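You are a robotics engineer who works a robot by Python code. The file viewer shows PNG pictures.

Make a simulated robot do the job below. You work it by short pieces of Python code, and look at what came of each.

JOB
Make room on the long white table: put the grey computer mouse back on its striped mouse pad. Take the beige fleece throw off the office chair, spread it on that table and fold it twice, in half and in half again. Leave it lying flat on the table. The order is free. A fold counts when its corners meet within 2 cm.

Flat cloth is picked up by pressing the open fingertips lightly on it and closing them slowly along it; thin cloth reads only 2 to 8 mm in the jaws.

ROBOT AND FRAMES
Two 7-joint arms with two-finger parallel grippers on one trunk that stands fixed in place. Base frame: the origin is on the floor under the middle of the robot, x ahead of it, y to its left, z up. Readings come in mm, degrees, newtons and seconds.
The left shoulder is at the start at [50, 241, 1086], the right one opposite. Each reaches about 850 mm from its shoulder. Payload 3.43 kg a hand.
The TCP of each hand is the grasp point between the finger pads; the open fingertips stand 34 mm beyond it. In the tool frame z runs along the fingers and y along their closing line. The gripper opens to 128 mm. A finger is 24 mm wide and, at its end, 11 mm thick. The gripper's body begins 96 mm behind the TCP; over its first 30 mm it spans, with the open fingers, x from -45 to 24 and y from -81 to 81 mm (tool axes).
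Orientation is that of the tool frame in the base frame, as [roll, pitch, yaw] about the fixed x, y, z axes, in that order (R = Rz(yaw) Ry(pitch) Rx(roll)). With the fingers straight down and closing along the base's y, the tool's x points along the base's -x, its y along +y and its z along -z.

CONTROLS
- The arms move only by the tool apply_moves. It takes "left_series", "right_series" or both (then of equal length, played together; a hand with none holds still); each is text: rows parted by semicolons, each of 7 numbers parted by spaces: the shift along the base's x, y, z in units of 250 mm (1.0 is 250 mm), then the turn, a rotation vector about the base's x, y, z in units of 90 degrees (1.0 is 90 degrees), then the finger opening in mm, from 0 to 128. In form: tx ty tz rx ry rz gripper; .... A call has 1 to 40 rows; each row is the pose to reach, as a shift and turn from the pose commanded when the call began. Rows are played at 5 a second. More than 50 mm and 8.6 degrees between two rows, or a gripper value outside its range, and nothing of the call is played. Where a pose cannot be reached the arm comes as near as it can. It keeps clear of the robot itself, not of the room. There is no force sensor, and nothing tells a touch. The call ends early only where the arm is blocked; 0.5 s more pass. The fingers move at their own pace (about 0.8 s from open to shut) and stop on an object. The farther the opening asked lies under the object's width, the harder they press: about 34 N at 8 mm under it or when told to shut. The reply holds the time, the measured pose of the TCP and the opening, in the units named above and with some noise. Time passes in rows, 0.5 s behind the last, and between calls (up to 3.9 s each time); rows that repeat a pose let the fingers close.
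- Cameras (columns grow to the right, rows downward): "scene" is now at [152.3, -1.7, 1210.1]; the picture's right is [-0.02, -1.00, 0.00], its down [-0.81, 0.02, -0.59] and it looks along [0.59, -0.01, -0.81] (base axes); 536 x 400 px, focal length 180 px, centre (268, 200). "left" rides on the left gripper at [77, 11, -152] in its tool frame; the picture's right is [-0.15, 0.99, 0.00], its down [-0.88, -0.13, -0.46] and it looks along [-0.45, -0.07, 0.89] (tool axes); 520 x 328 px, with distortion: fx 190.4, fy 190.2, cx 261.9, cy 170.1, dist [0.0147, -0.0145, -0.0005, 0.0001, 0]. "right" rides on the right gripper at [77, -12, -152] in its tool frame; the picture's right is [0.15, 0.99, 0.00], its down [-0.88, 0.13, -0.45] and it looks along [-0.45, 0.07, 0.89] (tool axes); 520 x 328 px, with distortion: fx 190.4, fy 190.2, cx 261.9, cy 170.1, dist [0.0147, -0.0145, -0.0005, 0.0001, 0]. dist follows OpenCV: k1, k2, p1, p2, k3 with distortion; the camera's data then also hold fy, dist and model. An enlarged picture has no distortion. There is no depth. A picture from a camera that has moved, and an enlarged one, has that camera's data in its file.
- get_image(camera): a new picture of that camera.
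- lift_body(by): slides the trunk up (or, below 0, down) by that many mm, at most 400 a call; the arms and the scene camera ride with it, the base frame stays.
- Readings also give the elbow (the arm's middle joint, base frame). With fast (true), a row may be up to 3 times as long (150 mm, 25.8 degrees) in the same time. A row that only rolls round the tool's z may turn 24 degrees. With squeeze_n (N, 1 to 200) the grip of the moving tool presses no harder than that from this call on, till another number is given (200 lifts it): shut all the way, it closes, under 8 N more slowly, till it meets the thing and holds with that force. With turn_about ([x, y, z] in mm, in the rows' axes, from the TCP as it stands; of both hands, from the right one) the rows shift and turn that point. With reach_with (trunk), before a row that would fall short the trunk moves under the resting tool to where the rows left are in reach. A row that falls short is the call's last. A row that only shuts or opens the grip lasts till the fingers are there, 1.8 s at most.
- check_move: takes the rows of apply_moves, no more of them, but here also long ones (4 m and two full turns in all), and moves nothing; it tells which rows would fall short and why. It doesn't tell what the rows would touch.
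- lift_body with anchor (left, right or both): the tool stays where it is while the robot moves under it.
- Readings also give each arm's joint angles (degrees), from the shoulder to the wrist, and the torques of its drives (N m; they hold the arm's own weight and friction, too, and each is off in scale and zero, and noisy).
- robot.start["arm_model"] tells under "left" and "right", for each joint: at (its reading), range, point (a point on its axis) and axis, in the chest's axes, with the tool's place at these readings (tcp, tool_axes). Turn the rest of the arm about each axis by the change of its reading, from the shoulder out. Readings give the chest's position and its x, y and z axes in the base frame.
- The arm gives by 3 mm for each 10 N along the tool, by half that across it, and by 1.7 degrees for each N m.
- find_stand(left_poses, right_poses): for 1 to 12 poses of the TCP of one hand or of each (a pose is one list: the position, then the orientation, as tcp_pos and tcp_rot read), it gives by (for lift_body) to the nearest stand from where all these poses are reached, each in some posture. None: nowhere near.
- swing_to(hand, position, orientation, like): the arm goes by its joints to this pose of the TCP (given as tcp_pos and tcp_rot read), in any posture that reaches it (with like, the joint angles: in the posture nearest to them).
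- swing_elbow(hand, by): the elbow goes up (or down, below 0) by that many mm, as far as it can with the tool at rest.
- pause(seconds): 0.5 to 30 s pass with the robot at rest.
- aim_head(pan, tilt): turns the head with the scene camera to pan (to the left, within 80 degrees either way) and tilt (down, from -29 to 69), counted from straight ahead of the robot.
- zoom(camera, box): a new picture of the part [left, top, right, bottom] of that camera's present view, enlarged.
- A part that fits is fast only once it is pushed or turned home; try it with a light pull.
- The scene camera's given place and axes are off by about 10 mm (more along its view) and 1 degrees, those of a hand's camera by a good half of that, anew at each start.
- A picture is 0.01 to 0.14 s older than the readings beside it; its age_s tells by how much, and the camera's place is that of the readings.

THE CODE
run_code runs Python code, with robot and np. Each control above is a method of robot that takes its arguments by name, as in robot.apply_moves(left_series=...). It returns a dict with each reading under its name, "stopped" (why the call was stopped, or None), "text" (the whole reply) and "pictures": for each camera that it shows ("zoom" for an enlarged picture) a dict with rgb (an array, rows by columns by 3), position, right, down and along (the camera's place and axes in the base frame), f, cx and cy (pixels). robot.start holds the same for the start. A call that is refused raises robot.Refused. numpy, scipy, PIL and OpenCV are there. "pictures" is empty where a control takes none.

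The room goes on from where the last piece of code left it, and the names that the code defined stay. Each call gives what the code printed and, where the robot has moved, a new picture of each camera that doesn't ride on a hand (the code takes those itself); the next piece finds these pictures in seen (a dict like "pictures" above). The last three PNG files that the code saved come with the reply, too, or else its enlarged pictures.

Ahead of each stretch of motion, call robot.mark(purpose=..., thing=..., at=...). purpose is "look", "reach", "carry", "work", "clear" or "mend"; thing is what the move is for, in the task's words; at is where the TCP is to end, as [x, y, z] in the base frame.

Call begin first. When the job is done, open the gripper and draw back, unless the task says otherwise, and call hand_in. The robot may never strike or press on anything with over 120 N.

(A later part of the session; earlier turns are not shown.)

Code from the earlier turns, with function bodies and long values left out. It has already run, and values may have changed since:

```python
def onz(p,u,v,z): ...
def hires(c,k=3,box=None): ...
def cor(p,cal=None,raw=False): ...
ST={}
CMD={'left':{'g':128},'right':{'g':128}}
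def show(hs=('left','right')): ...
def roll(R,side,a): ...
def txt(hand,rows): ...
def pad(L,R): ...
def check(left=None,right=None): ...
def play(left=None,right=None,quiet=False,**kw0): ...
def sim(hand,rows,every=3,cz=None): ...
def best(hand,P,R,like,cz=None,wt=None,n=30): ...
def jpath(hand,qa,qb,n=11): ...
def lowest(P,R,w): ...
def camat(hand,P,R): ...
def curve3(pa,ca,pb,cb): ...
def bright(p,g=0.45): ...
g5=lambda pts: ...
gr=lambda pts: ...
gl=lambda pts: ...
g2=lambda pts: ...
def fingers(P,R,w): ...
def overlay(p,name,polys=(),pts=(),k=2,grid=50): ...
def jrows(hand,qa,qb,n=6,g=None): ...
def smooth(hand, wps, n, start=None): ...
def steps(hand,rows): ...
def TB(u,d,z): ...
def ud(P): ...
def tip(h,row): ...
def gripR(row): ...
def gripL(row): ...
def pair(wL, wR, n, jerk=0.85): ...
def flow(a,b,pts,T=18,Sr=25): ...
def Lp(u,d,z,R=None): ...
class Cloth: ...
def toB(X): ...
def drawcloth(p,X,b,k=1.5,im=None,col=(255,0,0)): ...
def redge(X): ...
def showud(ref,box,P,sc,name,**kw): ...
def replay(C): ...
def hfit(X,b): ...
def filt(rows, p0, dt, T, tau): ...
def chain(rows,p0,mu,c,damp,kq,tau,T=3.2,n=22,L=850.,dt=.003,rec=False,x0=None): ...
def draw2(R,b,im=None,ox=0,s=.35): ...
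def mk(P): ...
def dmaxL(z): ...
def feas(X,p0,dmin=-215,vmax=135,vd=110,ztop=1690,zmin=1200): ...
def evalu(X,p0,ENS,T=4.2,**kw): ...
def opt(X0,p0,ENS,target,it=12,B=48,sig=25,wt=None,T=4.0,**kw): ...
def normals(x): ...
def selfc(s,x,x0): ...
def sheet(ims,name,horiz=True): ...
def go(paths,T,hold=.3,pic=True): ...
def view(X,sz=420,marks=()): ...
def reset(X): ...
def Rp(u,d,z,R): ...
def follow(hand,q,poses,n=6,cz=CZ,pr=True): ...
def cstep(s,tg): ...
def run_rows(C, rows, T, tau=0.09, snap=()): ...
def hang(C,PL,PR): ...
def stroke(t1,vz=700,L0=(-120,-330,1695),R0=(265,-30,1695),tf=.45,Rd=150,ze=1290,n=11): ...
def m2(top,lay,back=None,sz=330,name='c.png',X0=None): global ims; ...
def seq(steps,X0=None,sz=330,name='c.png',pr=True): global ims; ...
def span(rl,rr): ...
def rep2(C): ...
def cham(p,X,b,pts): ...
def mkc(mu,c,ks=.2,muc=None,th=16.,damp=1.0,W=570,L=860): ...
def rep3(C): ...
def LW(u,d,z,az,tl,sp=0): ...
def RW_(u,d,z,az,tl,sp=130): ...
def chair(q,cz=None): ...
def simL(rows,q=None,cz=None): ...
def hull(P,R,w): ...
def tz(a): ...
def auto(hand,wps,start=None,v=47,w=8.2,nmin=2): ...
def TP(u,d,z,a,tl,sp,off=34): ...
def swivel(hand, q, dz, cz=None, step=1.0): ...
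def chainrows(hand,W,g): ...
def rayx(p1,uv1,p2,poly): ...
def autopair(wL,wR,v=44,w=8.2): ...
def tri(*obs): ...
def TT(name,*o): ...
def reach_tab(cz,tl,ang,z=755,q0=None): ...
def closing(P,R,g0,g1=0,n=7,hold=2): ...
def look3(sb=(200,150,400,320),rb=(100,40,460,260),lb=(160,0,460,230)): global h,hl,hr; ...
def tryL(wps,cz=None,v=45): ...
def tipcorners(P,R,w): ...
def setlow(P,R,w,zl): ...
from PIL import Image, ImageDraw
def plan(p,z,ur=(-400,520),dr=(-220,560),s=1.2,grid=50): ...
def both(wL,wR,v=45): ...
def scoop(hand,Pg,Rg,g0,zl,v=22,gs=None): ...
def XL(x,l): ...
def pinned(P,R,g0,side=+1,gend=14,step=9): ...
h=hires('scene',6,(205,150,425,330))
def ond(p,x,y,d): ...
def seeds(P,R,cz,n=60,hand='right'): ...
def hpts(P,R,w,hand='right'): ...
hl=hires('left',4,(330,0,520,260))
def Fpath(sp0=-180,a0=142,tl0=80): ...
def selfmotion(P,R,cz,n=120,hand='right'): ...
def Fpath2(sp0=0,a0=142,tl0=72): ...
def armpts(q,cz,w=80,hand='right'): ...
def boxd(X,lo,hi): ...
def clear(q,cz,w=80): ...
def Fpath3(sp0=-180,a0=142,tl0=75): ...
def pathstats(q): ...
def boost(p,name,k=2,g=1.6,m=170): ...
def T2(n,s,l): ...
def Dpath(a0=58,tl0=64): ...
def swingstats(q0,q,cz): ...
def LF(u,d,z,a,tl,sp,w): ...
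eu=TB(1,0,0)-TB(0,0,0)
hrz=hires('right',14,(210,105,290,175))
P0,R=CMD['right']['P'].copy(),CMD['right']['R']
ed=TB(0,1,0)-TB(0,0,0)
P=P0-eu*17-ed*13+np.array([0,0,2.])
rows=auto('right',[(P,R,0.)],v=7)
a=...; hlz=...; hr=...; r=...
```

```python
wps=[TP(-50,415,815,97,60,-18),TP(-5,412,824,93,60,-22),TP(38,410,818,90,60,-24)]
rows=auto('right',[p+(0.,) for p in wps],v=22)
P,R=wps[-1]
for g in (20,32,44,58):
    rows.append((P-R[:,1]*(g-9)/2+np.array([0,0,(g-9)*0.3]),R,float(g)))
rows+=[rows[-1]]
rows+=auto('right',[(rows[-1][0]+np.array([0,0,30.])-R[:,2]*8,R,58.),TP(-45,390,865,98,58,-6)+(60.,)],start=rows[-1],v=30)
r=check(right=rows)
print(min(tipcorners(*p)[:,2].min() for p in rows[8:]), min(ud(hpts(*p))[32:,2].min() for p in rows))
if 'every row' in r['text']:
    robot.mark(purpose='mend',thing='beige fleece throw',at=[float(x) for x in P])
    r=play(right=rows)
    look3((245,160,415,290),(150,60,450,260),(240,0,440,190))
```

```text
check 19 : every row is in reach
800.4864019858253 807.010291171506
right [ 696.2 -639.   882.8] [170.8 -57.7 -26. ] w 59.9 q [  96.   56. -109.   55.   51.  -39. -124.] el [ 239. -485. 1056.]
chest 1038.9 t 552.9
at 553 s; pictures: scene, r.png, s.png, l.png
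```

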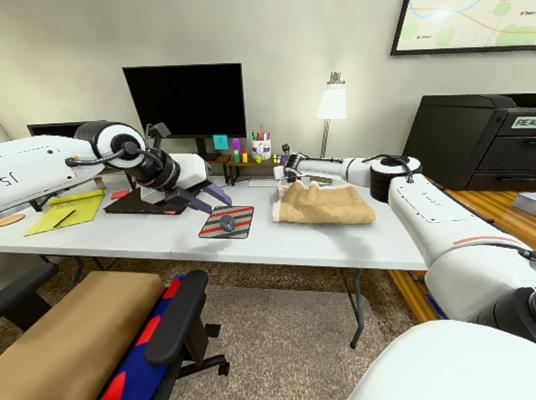

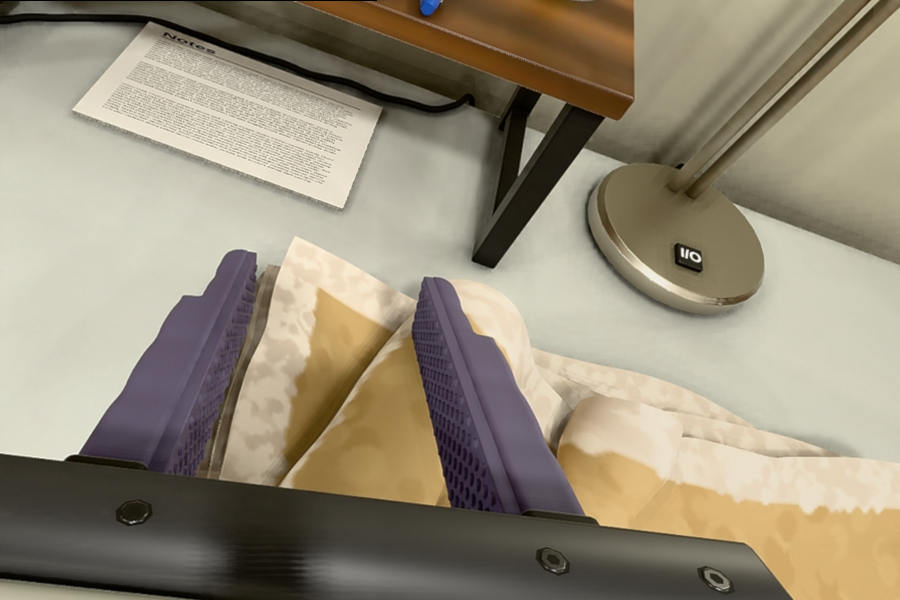

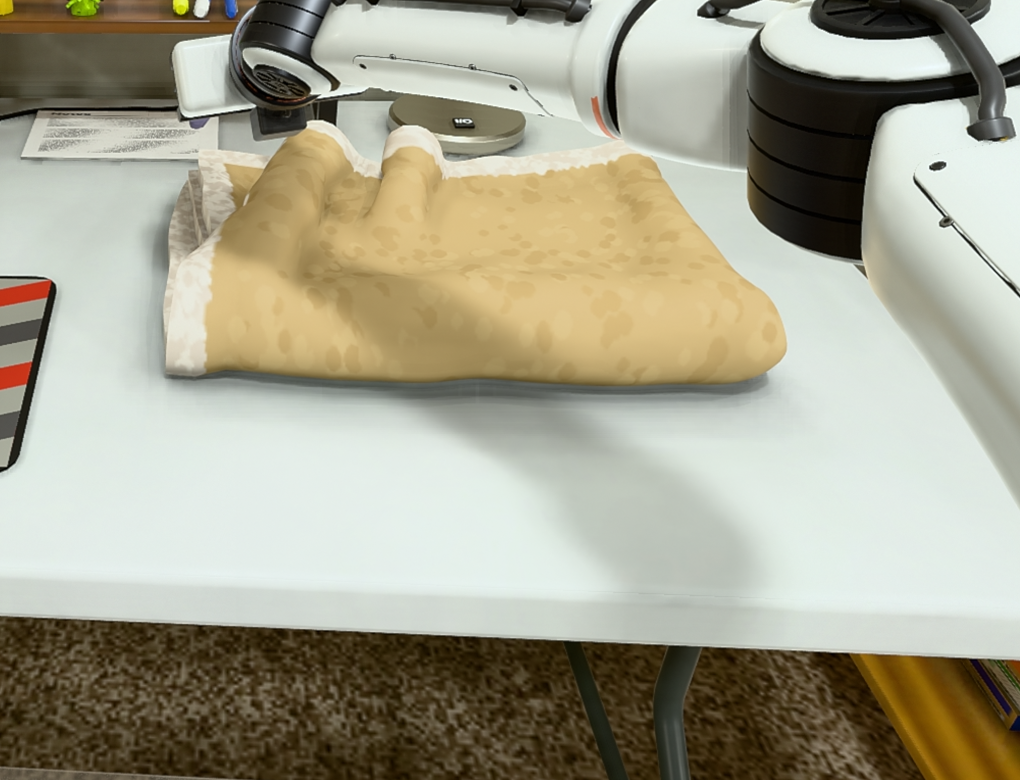

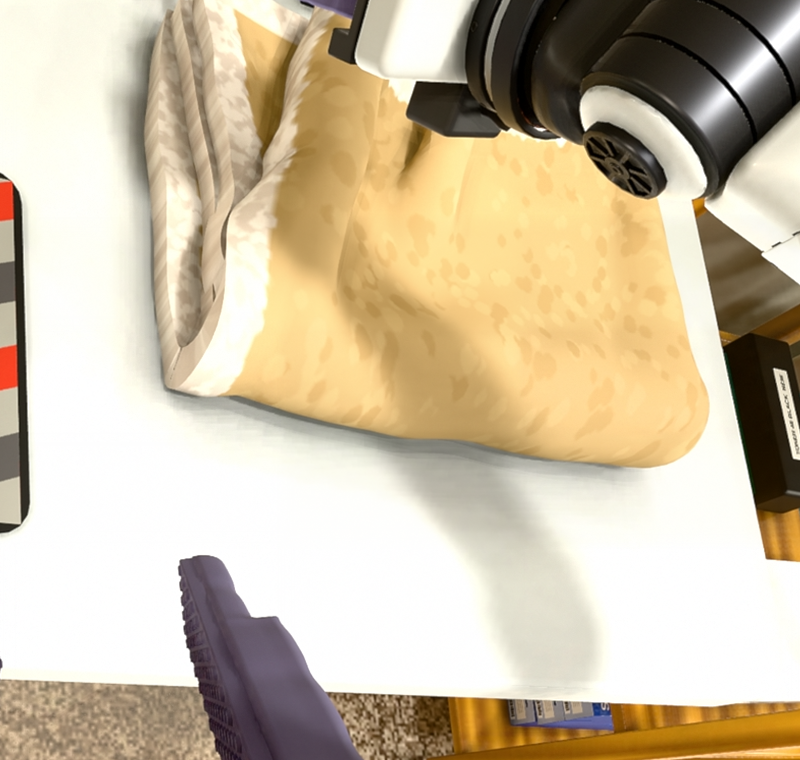

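```python
TT('D',(hr,295,236),(h,198,150))
TT('D band',(hr,317,287),(h,225,163),(hl,234,9))
TT('A',(hr,268,265),(h,189,170))
hlz=hires('left',6,(270,0,340,70)); hlz['cam']='left'
a=hlz['rgb'].astype(float)/255
Image.fromarray((np.clip(a,0,1)**2.0*255).astype(np.uint8)).resize((840,840),Image.BICUBIC).save('l.png')
plan(hr,788,(-130,120),(320,500),4).save('p.png')
hrz=hires('right',12,(215,125,305,215)); hrz['cam']='right'; boost(hrz,'r.png',1,2.0,170)
```

```text
D [-77. 472. 786.] [0.7 0.7]
D band [-54. 443. 788.] [0.9 0.7 0.2]
A [-86. 456. 774.] [0.1 0.1]
at 553 s; pictures: l.png, p.png, r.png
```

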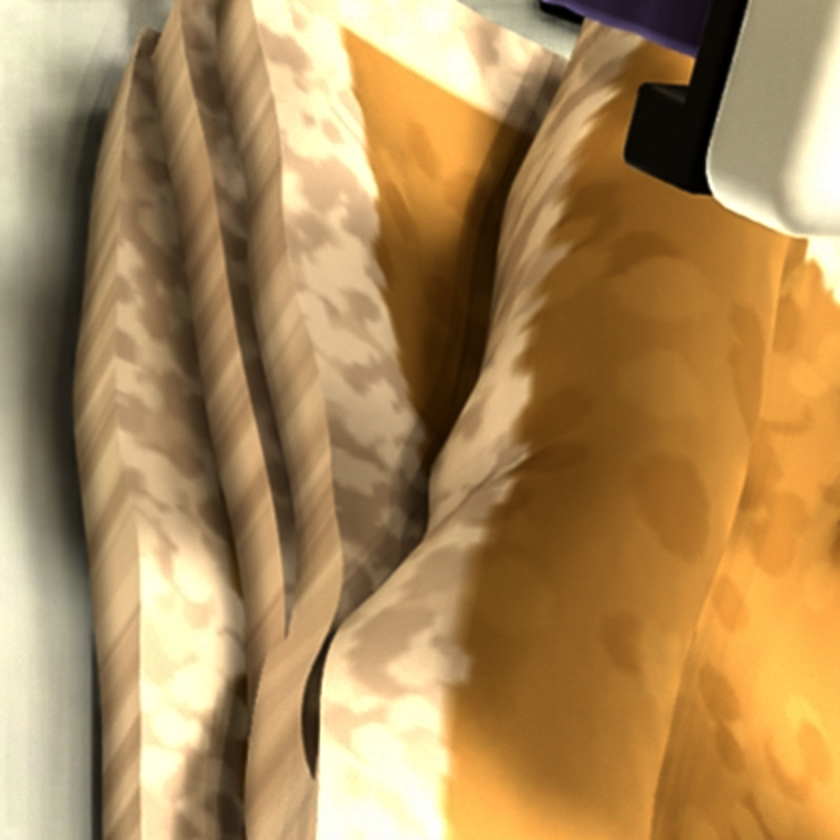

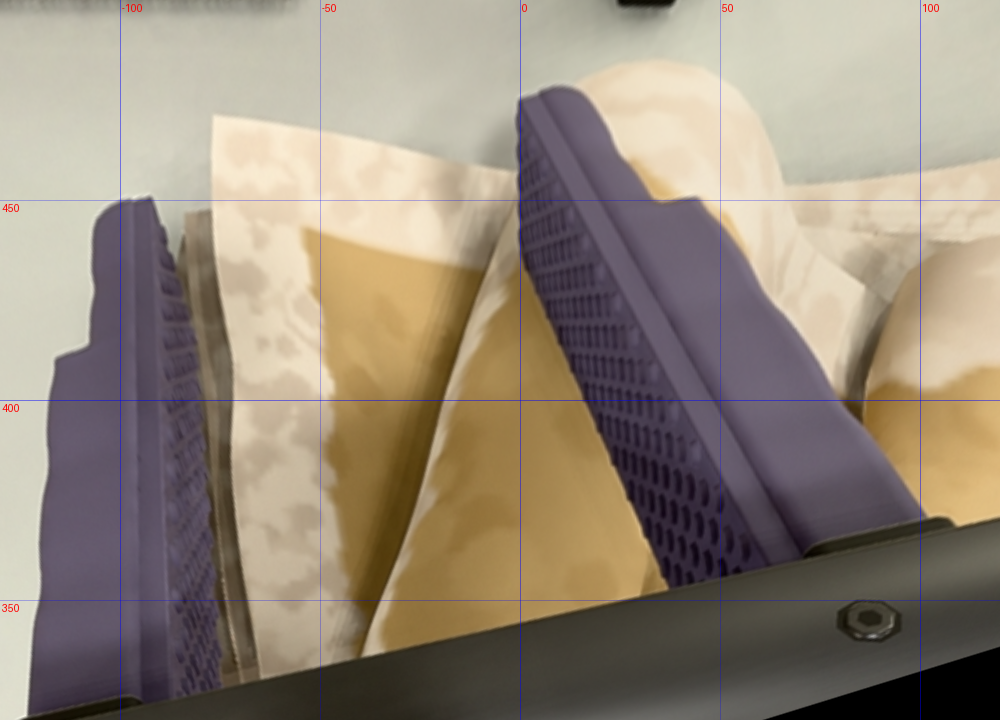

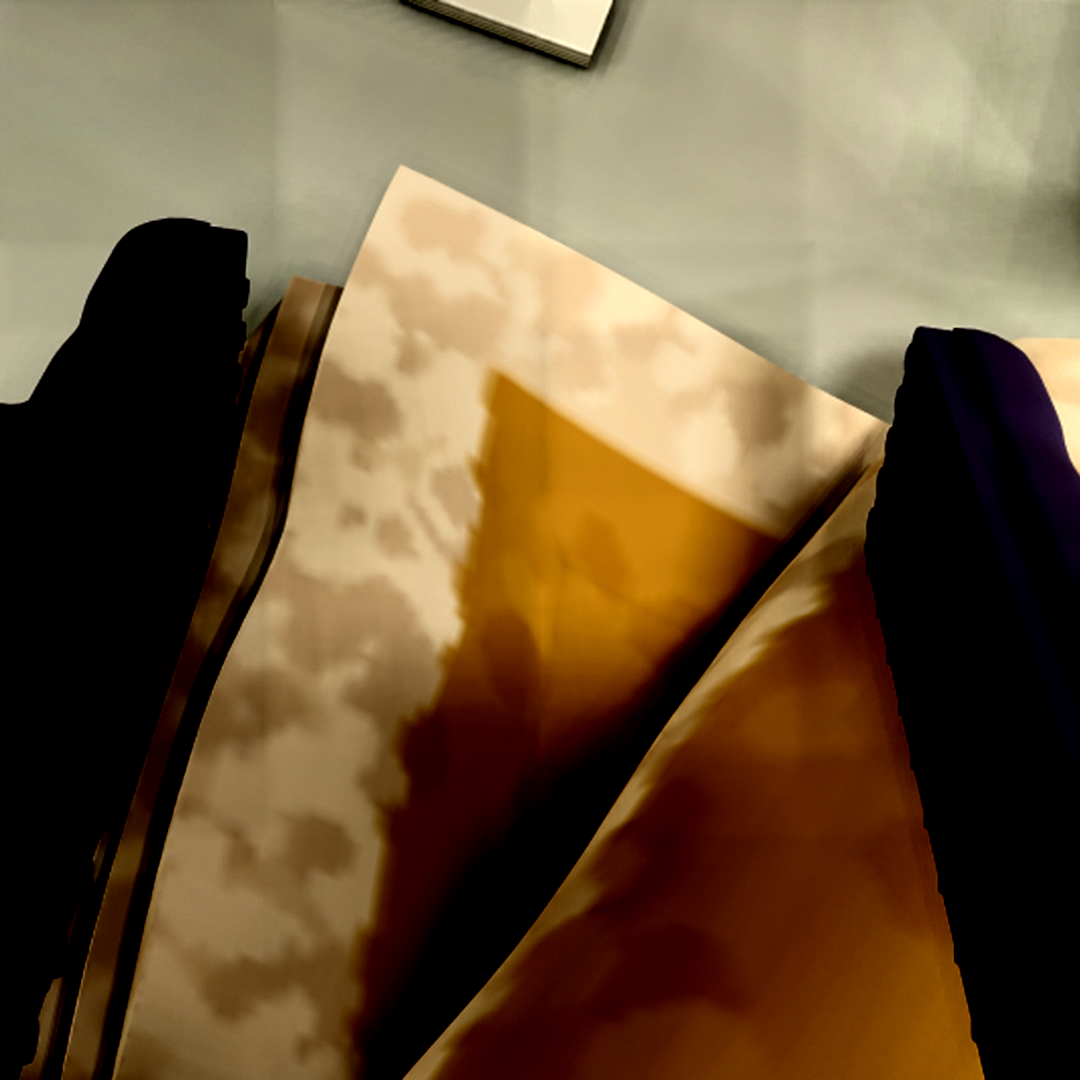

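```python
hz=hires('scene',6,(265,178,305,228)); hz['cam']='scene'; boost(hz,'s.png',4,1.6,160)
for (x,y) in [(290,250),(318,370),(333,470),(342,580)]: print('D top edge',ud(onz(cor(hlz),x/2,y/2,788)).round())
for (x,y) in [(490,290),(440,470),(420,550),(340,630)]: print('C foot',ud(onz(cor(hlz),x/2,y/2,790)).round(),ud(onz(cor(hlz),x/2,y/2,802)).round())
P,R=TP(-52,345,792,92,40,0); P=setlow(P,R,0,783); print(ud(tipcorners(P,R,0)).round())
overlay(hlz,'o.png',fingers(P,R,0),(),2,0)
print(check(right=[(P,R,0.),(P-ed*40,R,0.)])['stopped'])
```

```text
D top edge [-71. 378. 788.]
D top edge [-66. 349. 788.]
D top edge [-64. 325. 788.]
D top edge [-64. 298. 788.]
C foot [-23. 382. 790.] [-32. 366. 802.]
C foot [-40. 330. 790.] [-48. 316. 802.]
C foot [-46. 309. 790.] [-54. 295. 802.]
C foot [-67. 284. 790.] [-74. 271. 802.]
[[-52. 336. 783.]
 [-63. 335. 783.]
 [-52. 336. 783.]
 [-41. 336. 783.]
 [-52. 354. 798.]
 [-63. 354. 798.]
 [-52. 354. 798.]
 [-41. 355. 798.]]
check 2 : every row is in reach
None
at 553 s; pictures: scene, s.png, o.png
```

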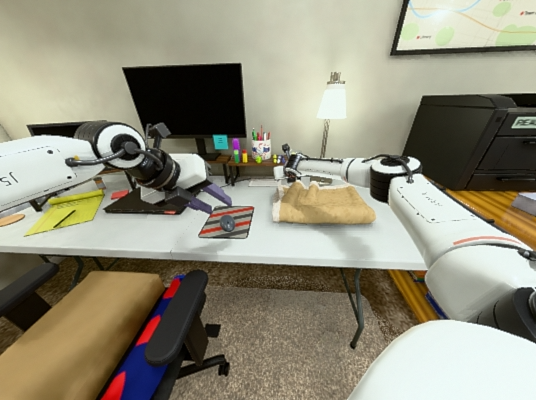

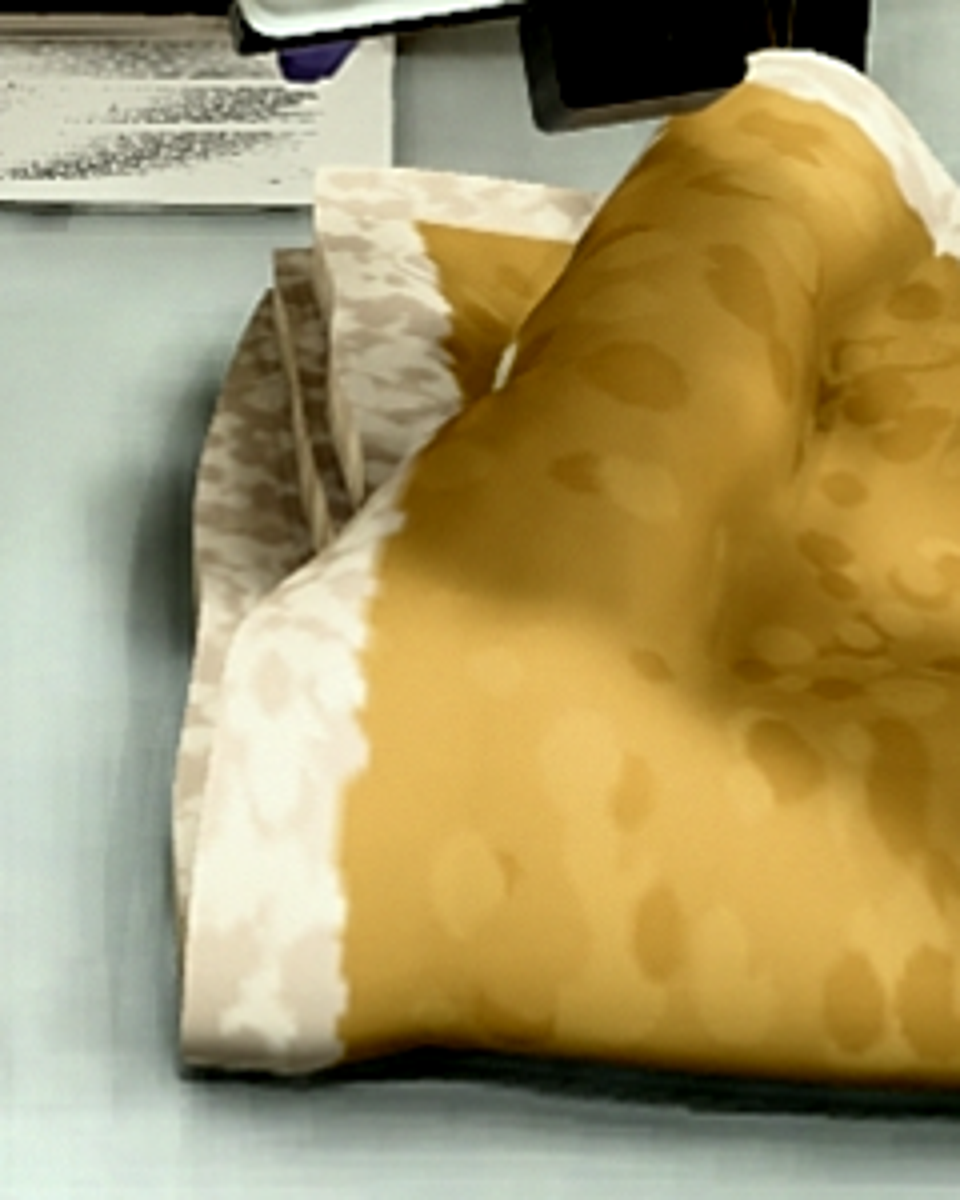

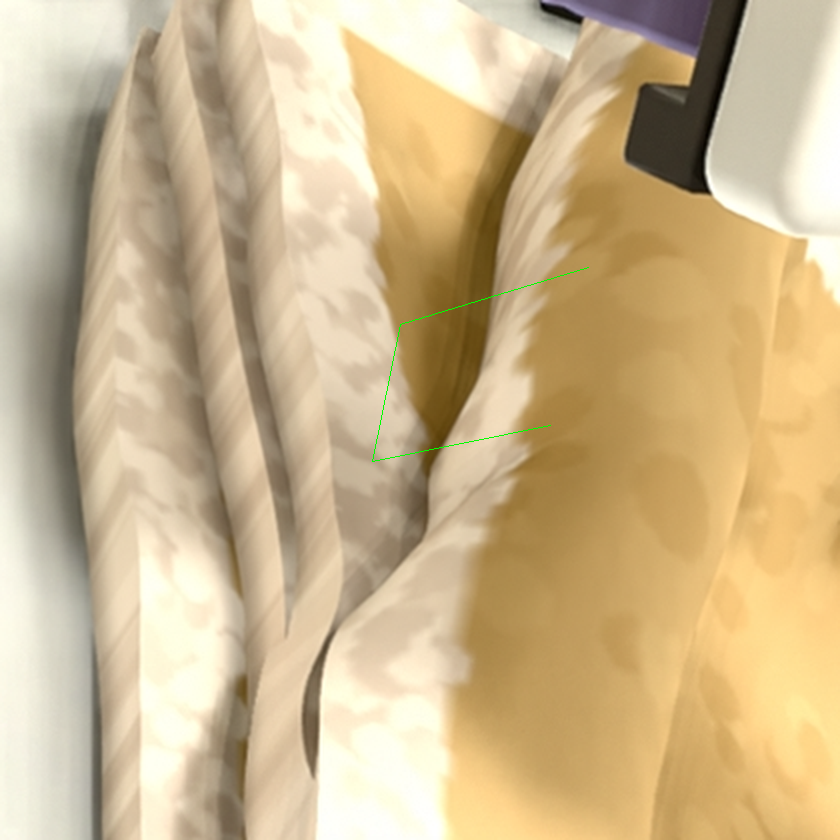

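```python
look3((245,160,415,290),(150,60,450,260),(240,0,440,190))
show()
```

```text
left [ 540.7 -210.7  979.4] [151.9 -33.1 -23.2] w 49.9 q [106.  -3. -92.  63. -74.  52.  35.] el [ 345.  209. 1124.]
right [ 696.2 -639.   882.8] [170.8 -57.7 -26. ] w 59.9 q [  96.   56. -109.   55.   51.  -39. -124.] el [ 239. -485. 1056.]
chest 1038.9 t 552.9
at 553 s; pictures: r.png, s.png, l.png
```

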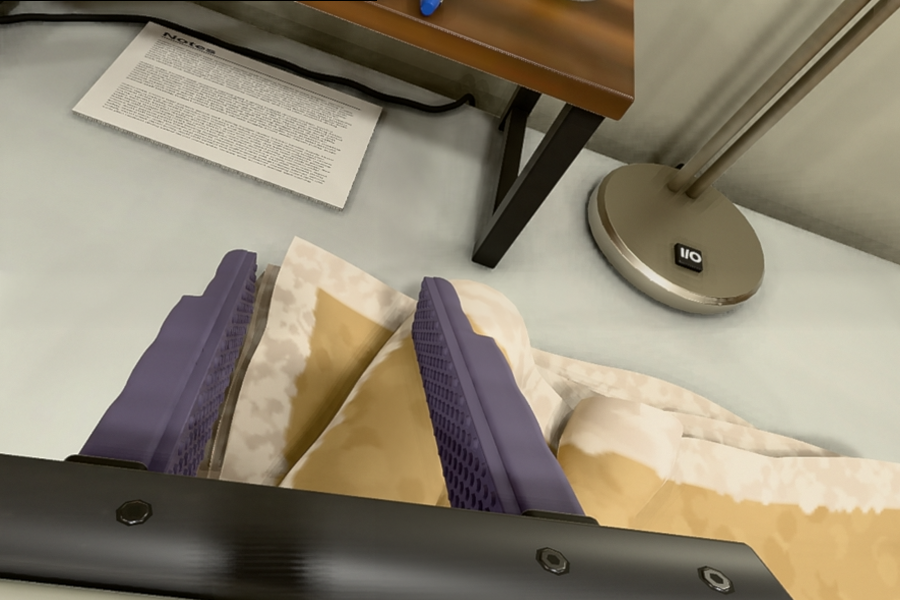

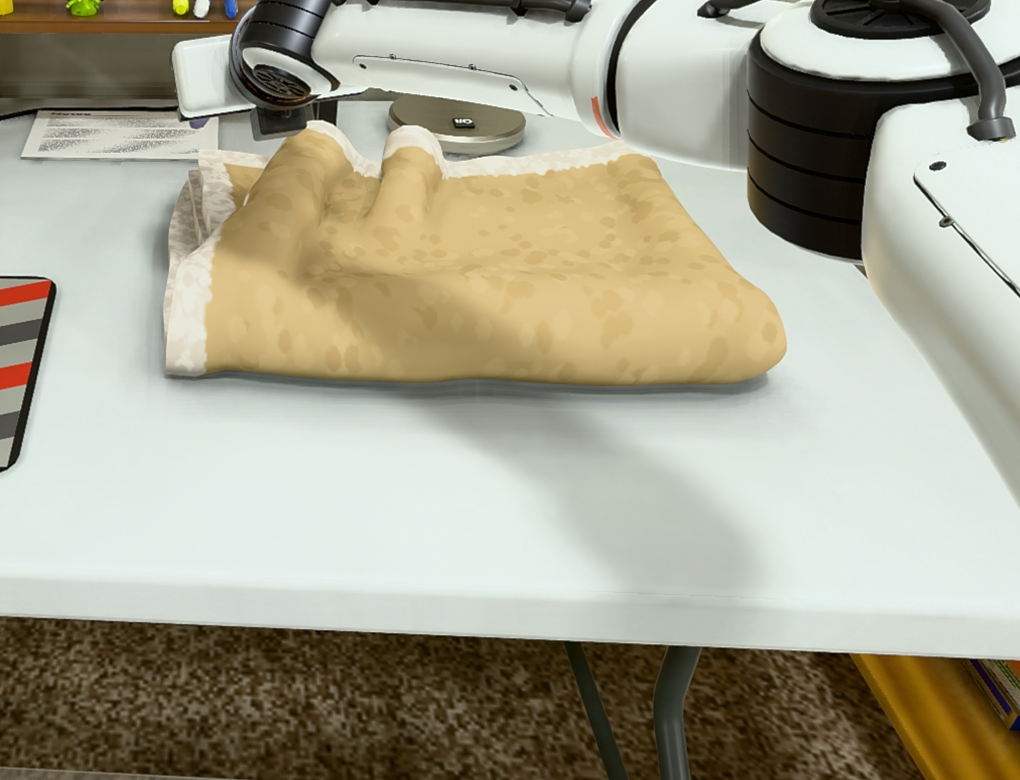

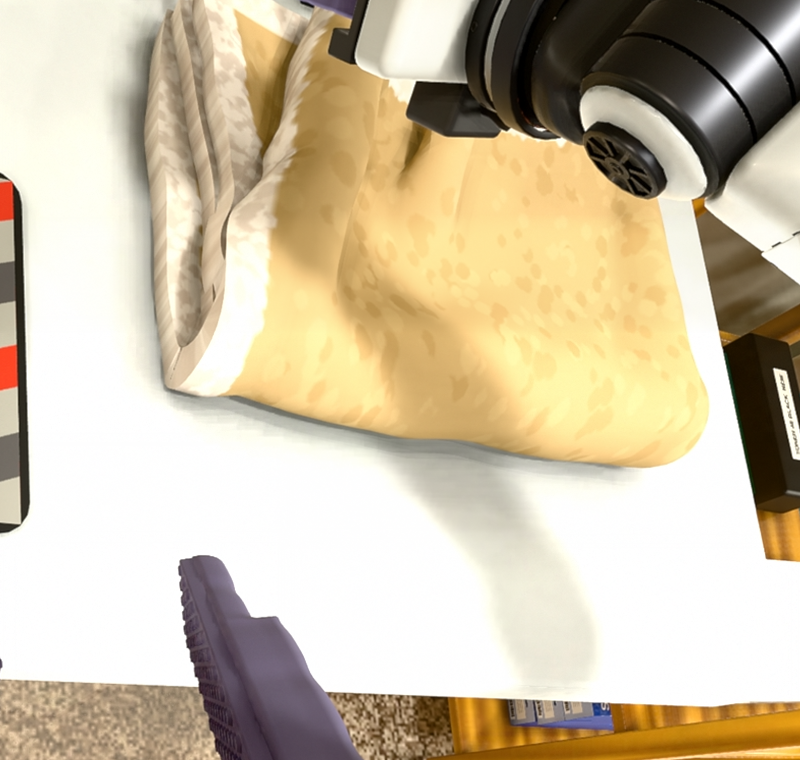

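```python
def stroke_pose(u,d,zl,tl=42,a=98,sp=0):
    P,R=TP(u,d,800,a,tl,sp); return setlow(P,R,0,zl),R
for (u,d) in ((-48,372),(-50,365),(-52,355),(-60,325)):
    P,R=stroke_pose(u,d,783)
    tc=np.array([ud(p) for p in tipcorners(P,R,0)])
    print((u,d),np.round(P),np.round(tc[np.argsort(tc[:,2])[:4]]).tolist())
P0,R0=stroke_pose(-49,368,783); P1,R1=stroke_pose(-59,328,783)
Ph=P0+np.array([0,0,30])
rows=auto('right',[(Ph,R0,0),(P0,R0,0)],None,40)
rows+= [(P0+(P1-P0)*k/6,R0,0) for k in range(1,7)]
rows+= [(P1+np.array([0,0,z]),R0,0) for z in (8,25,50)]
print(len(rows)); print(check(right=rows)['text'][:600])
overlay(h,'s.png',fingers(P0,R0,0),(),1,0)
overlay(hl,'l.png',fingers(P0,R0,0),(),1,0)
overlay(hr,'r.png',fingers(P0,R0,0),(),1,0)
```

```text
(-48, 372) [ 691. -628.  816.] [[-47.0, 363.0, 783.0], [-58.0, 362.0, 783.0], [-47.0, 363.0, 783.0], [-36.0, 365.0, 783.0]]
(-50, 365) [ 688. -621.  816.] [[-49.0, 356.0, 783.0], [-60.0, 355.0, 783.0], [-49.0, 356.0, 783.0], [-38.0, 358.0, 783.0]]
(-52, 355) [ 682. -613.  816.] [[-51.0, 346.0, 783.0], [-62.0, 345.0, 783.0], [-51.0, 346.0, 783.0], [-40.0, 348.0, 783.0]]
(-60, 325) [ 666. -586.  816.] [[-59.0, 316.0, 783.0], [-70.0, 315.0, 783.0], [-59.0, 316.0, 783.0], [-48.0, 318.0, 783.0]]
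14
check 14 : every row is in reach
every row is in reach
at 553 s; pictures: scene, s.png, l.png, r.png
```

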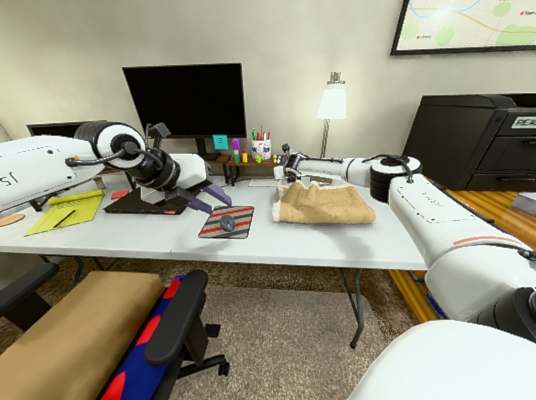

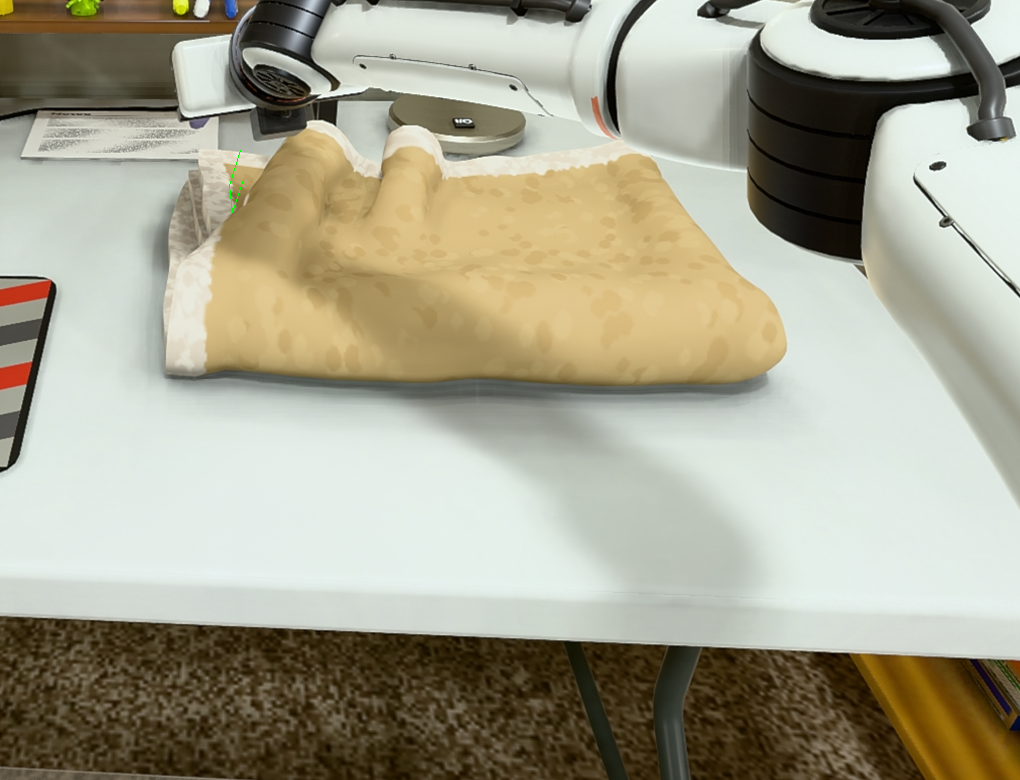

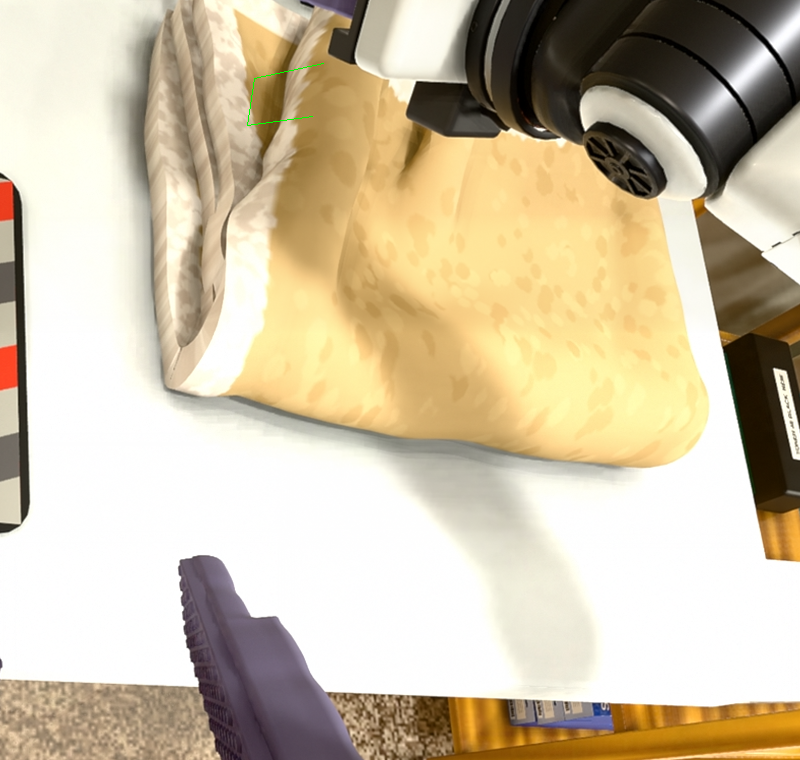

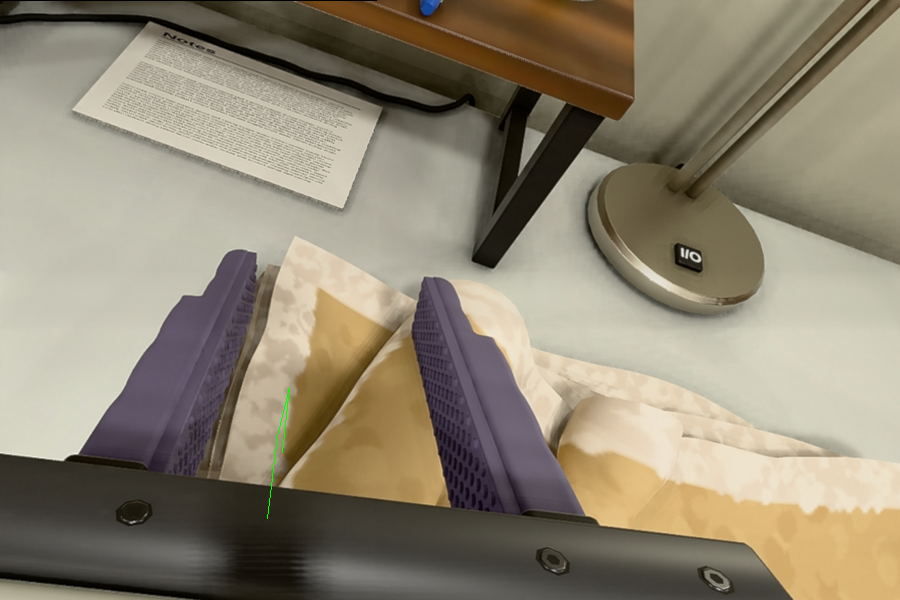

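```python
h_before=h; hl_before=hl
P0,R0=stroke_pose(-51,374,783.5); P1,R1=stroke_pose(-58,346,783.5)
Ph=P0+np.array([0,0,32])
rows=auto('right',[(Ph,R0,0),(P0,R0,0)],None,30)
rows+= [(P0+(P1-P0)*k/5,R0,0) for k in range(1,6)]
print(check(right=rows)['text'][:100])
robot.mark(purpose='work',thing='beige fleece throw',at=[float(x) for x in P1])
play(right=rows)
look3((245,160,415,290),(150,60,450,260),(240,0,440,190))
a=h_before['rgb'][110:400,130:400]; b=h['rgb'][110:400,130:400]
Image.fromarray(np.hstack([a,b])).resize((1620,870),Image.BICUBIC).save('s.png')
```

```text
check 11 : every row is in reach
every row is in reach
right [ 679.3 -602.8  816.2] [-179.7  -42.2  -37.4] w 0.3 q [  93.   51. -108.   50.   71.  -46. -131.] el [ 256. -470. 1044.]
chest 1039.0 t 555.5
at 556 s; pictures: scene, r.png, l.png, s.png
```

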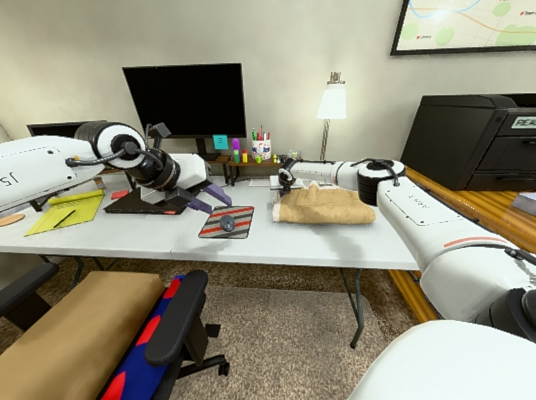

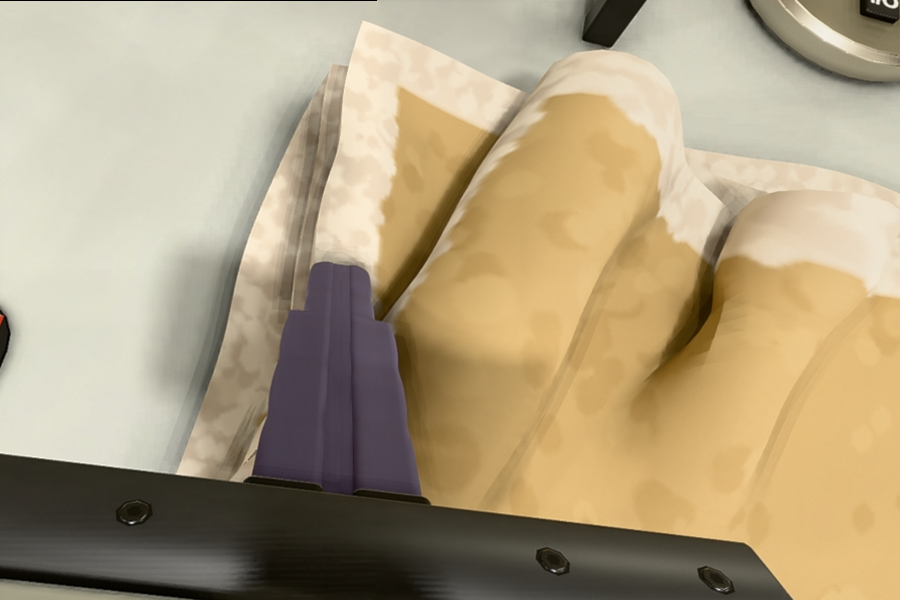

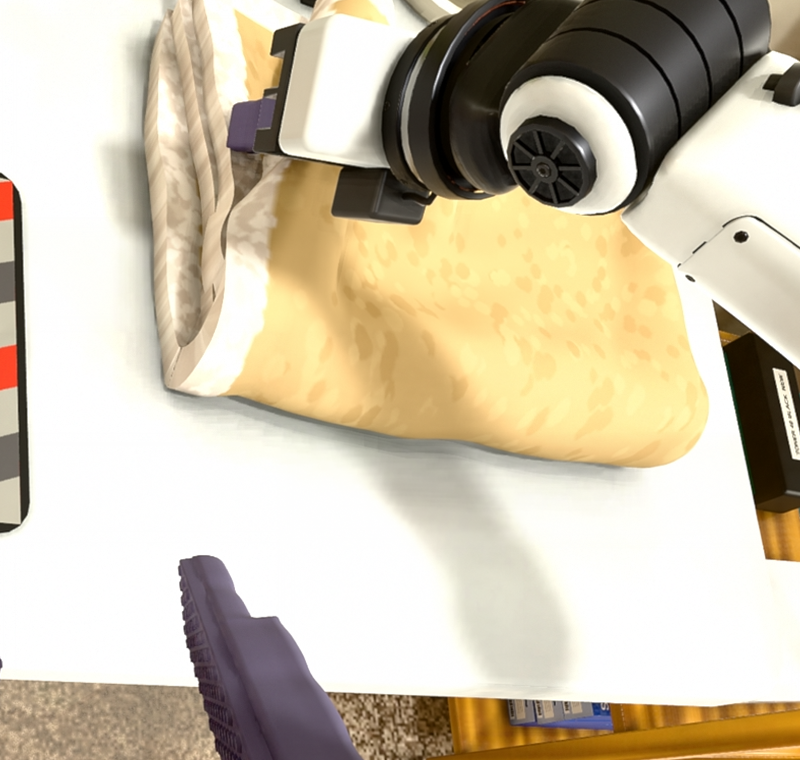

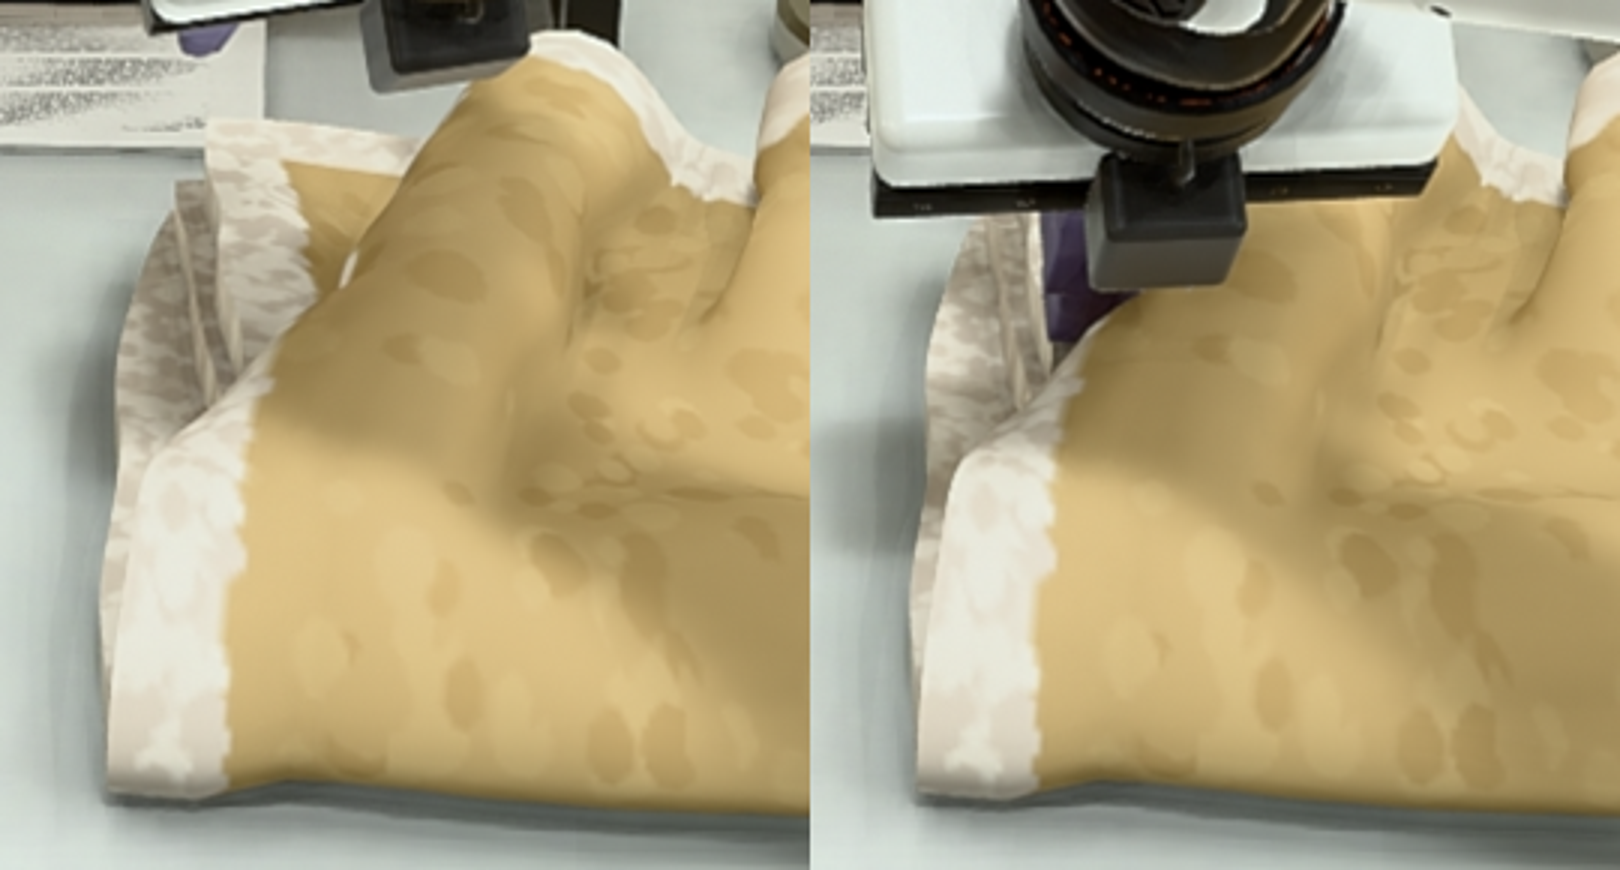

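```python
for nm,(u,v),z in (('D',(362,21),788),('A',(331,65),774)):
    print(nm,np.round(ud(onz(cor(hr),u,v,z)),1))
a=hl_before['rgb'][0:420,120:340]; b=hl['rgb'][0:420,120:340]
Image.fromarray(np.hstack([a,b])).resize((1320,1260),Image.BICUBIC).save('l.png')
z=hires('right',6,(225,55,325,175)); z['cam']='right'; boost(z,'r.png',1,1.6,170); zr1=z
print(ST['right']['P']-P1)
```

```text
D [-77. 468. 788.]
A [-86.1 453.6 774. ]
[-0.45 -0.6  -0.6 ]
at 556 s; pictures: l.png, r.png
```

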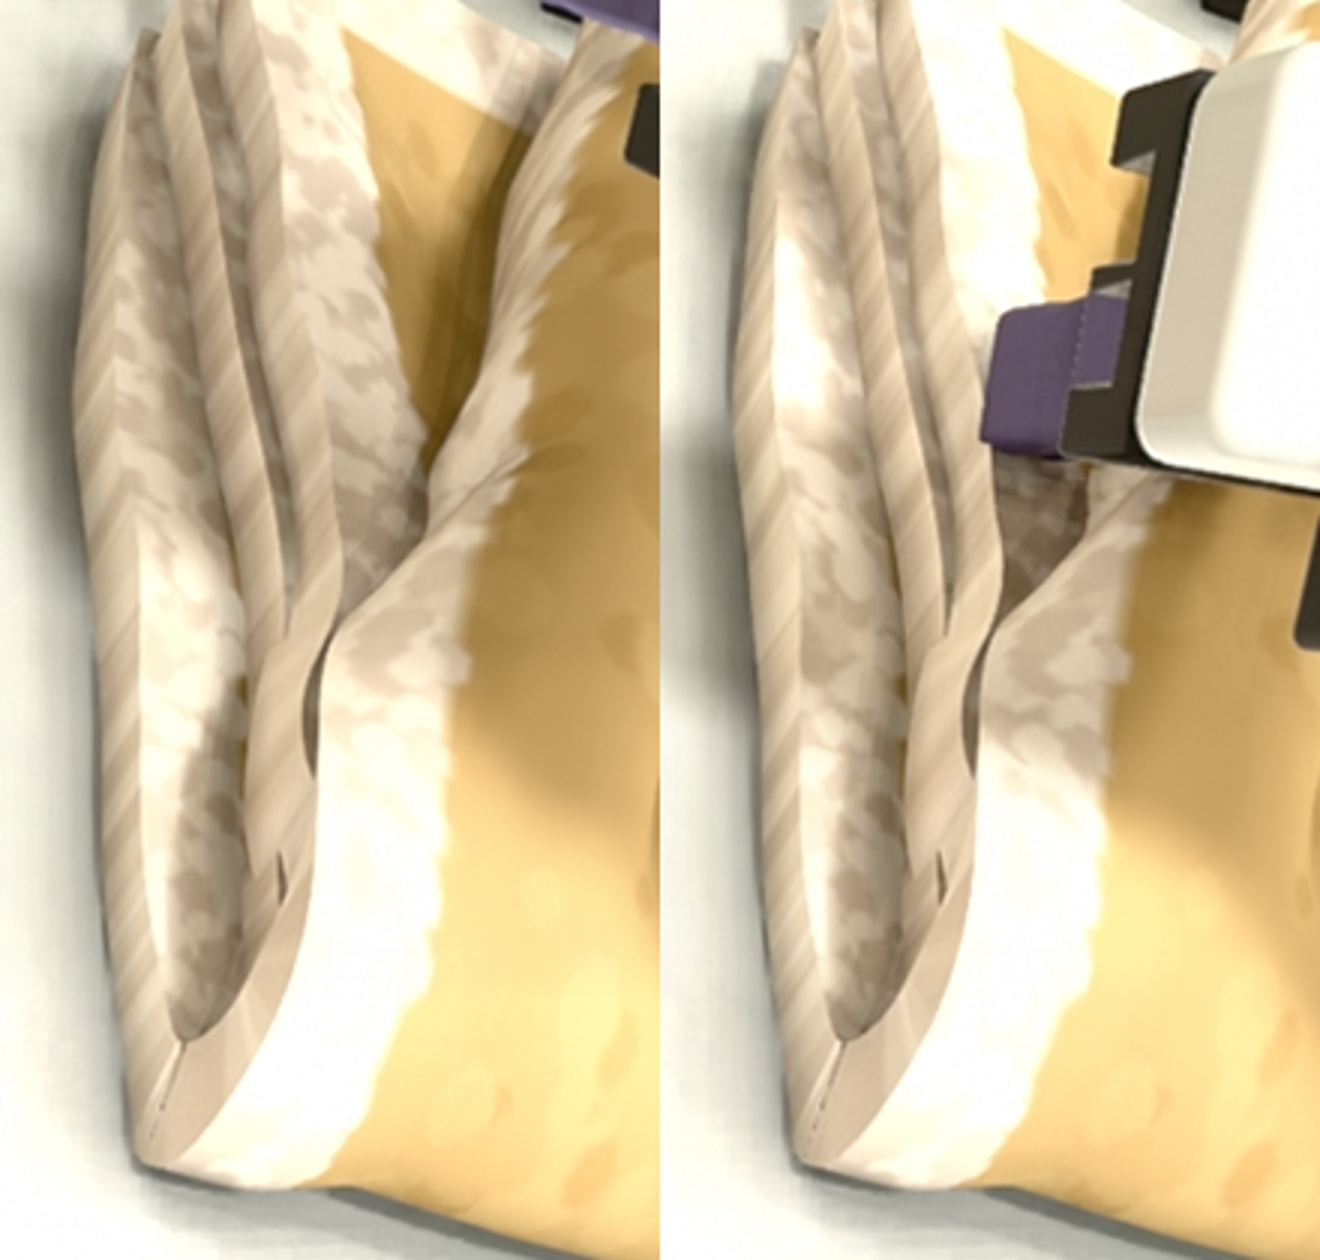

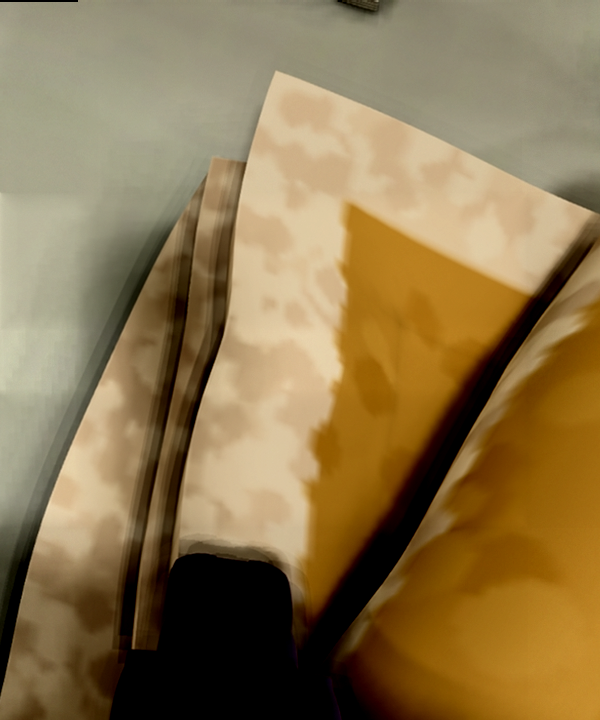

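```python
hl_b2=hl; hr_b2=hr
P2,_=stroke_pose(-58,345,780); P3,_=stroke_pose(-60,327,780)
rows=[(P2,R0,0)]+[(P2+(P3-P2)*k/5,R0,0) for k in range(1,6)]
robot.mark(purpose='work',thing='beige fleece throw',at=[float(x) for x in P3])
play(right=rows)
look3((245,160,415,290),(150,30,450,260),(240,0,440,190))
a=hl_before['rgb'][0:420,120:340]; b=hl['rgb'][0:420,120:340]
Image.fromarray(np.hstack([a,b])).resize((1320,1260),Image.BICUBIC).save('l.png')
```

```text
right [ 667.6 -587.5  812.4] [-179.7  -42.3  -37.4] w 0.3 q [  94.   54. -109.   58.   66.  -48. -124.] el [ 248. -480. 1047.]
chest 1039.0 t 557.0
at 561 s; pictures: scene, r.png, s.png, l.png
```

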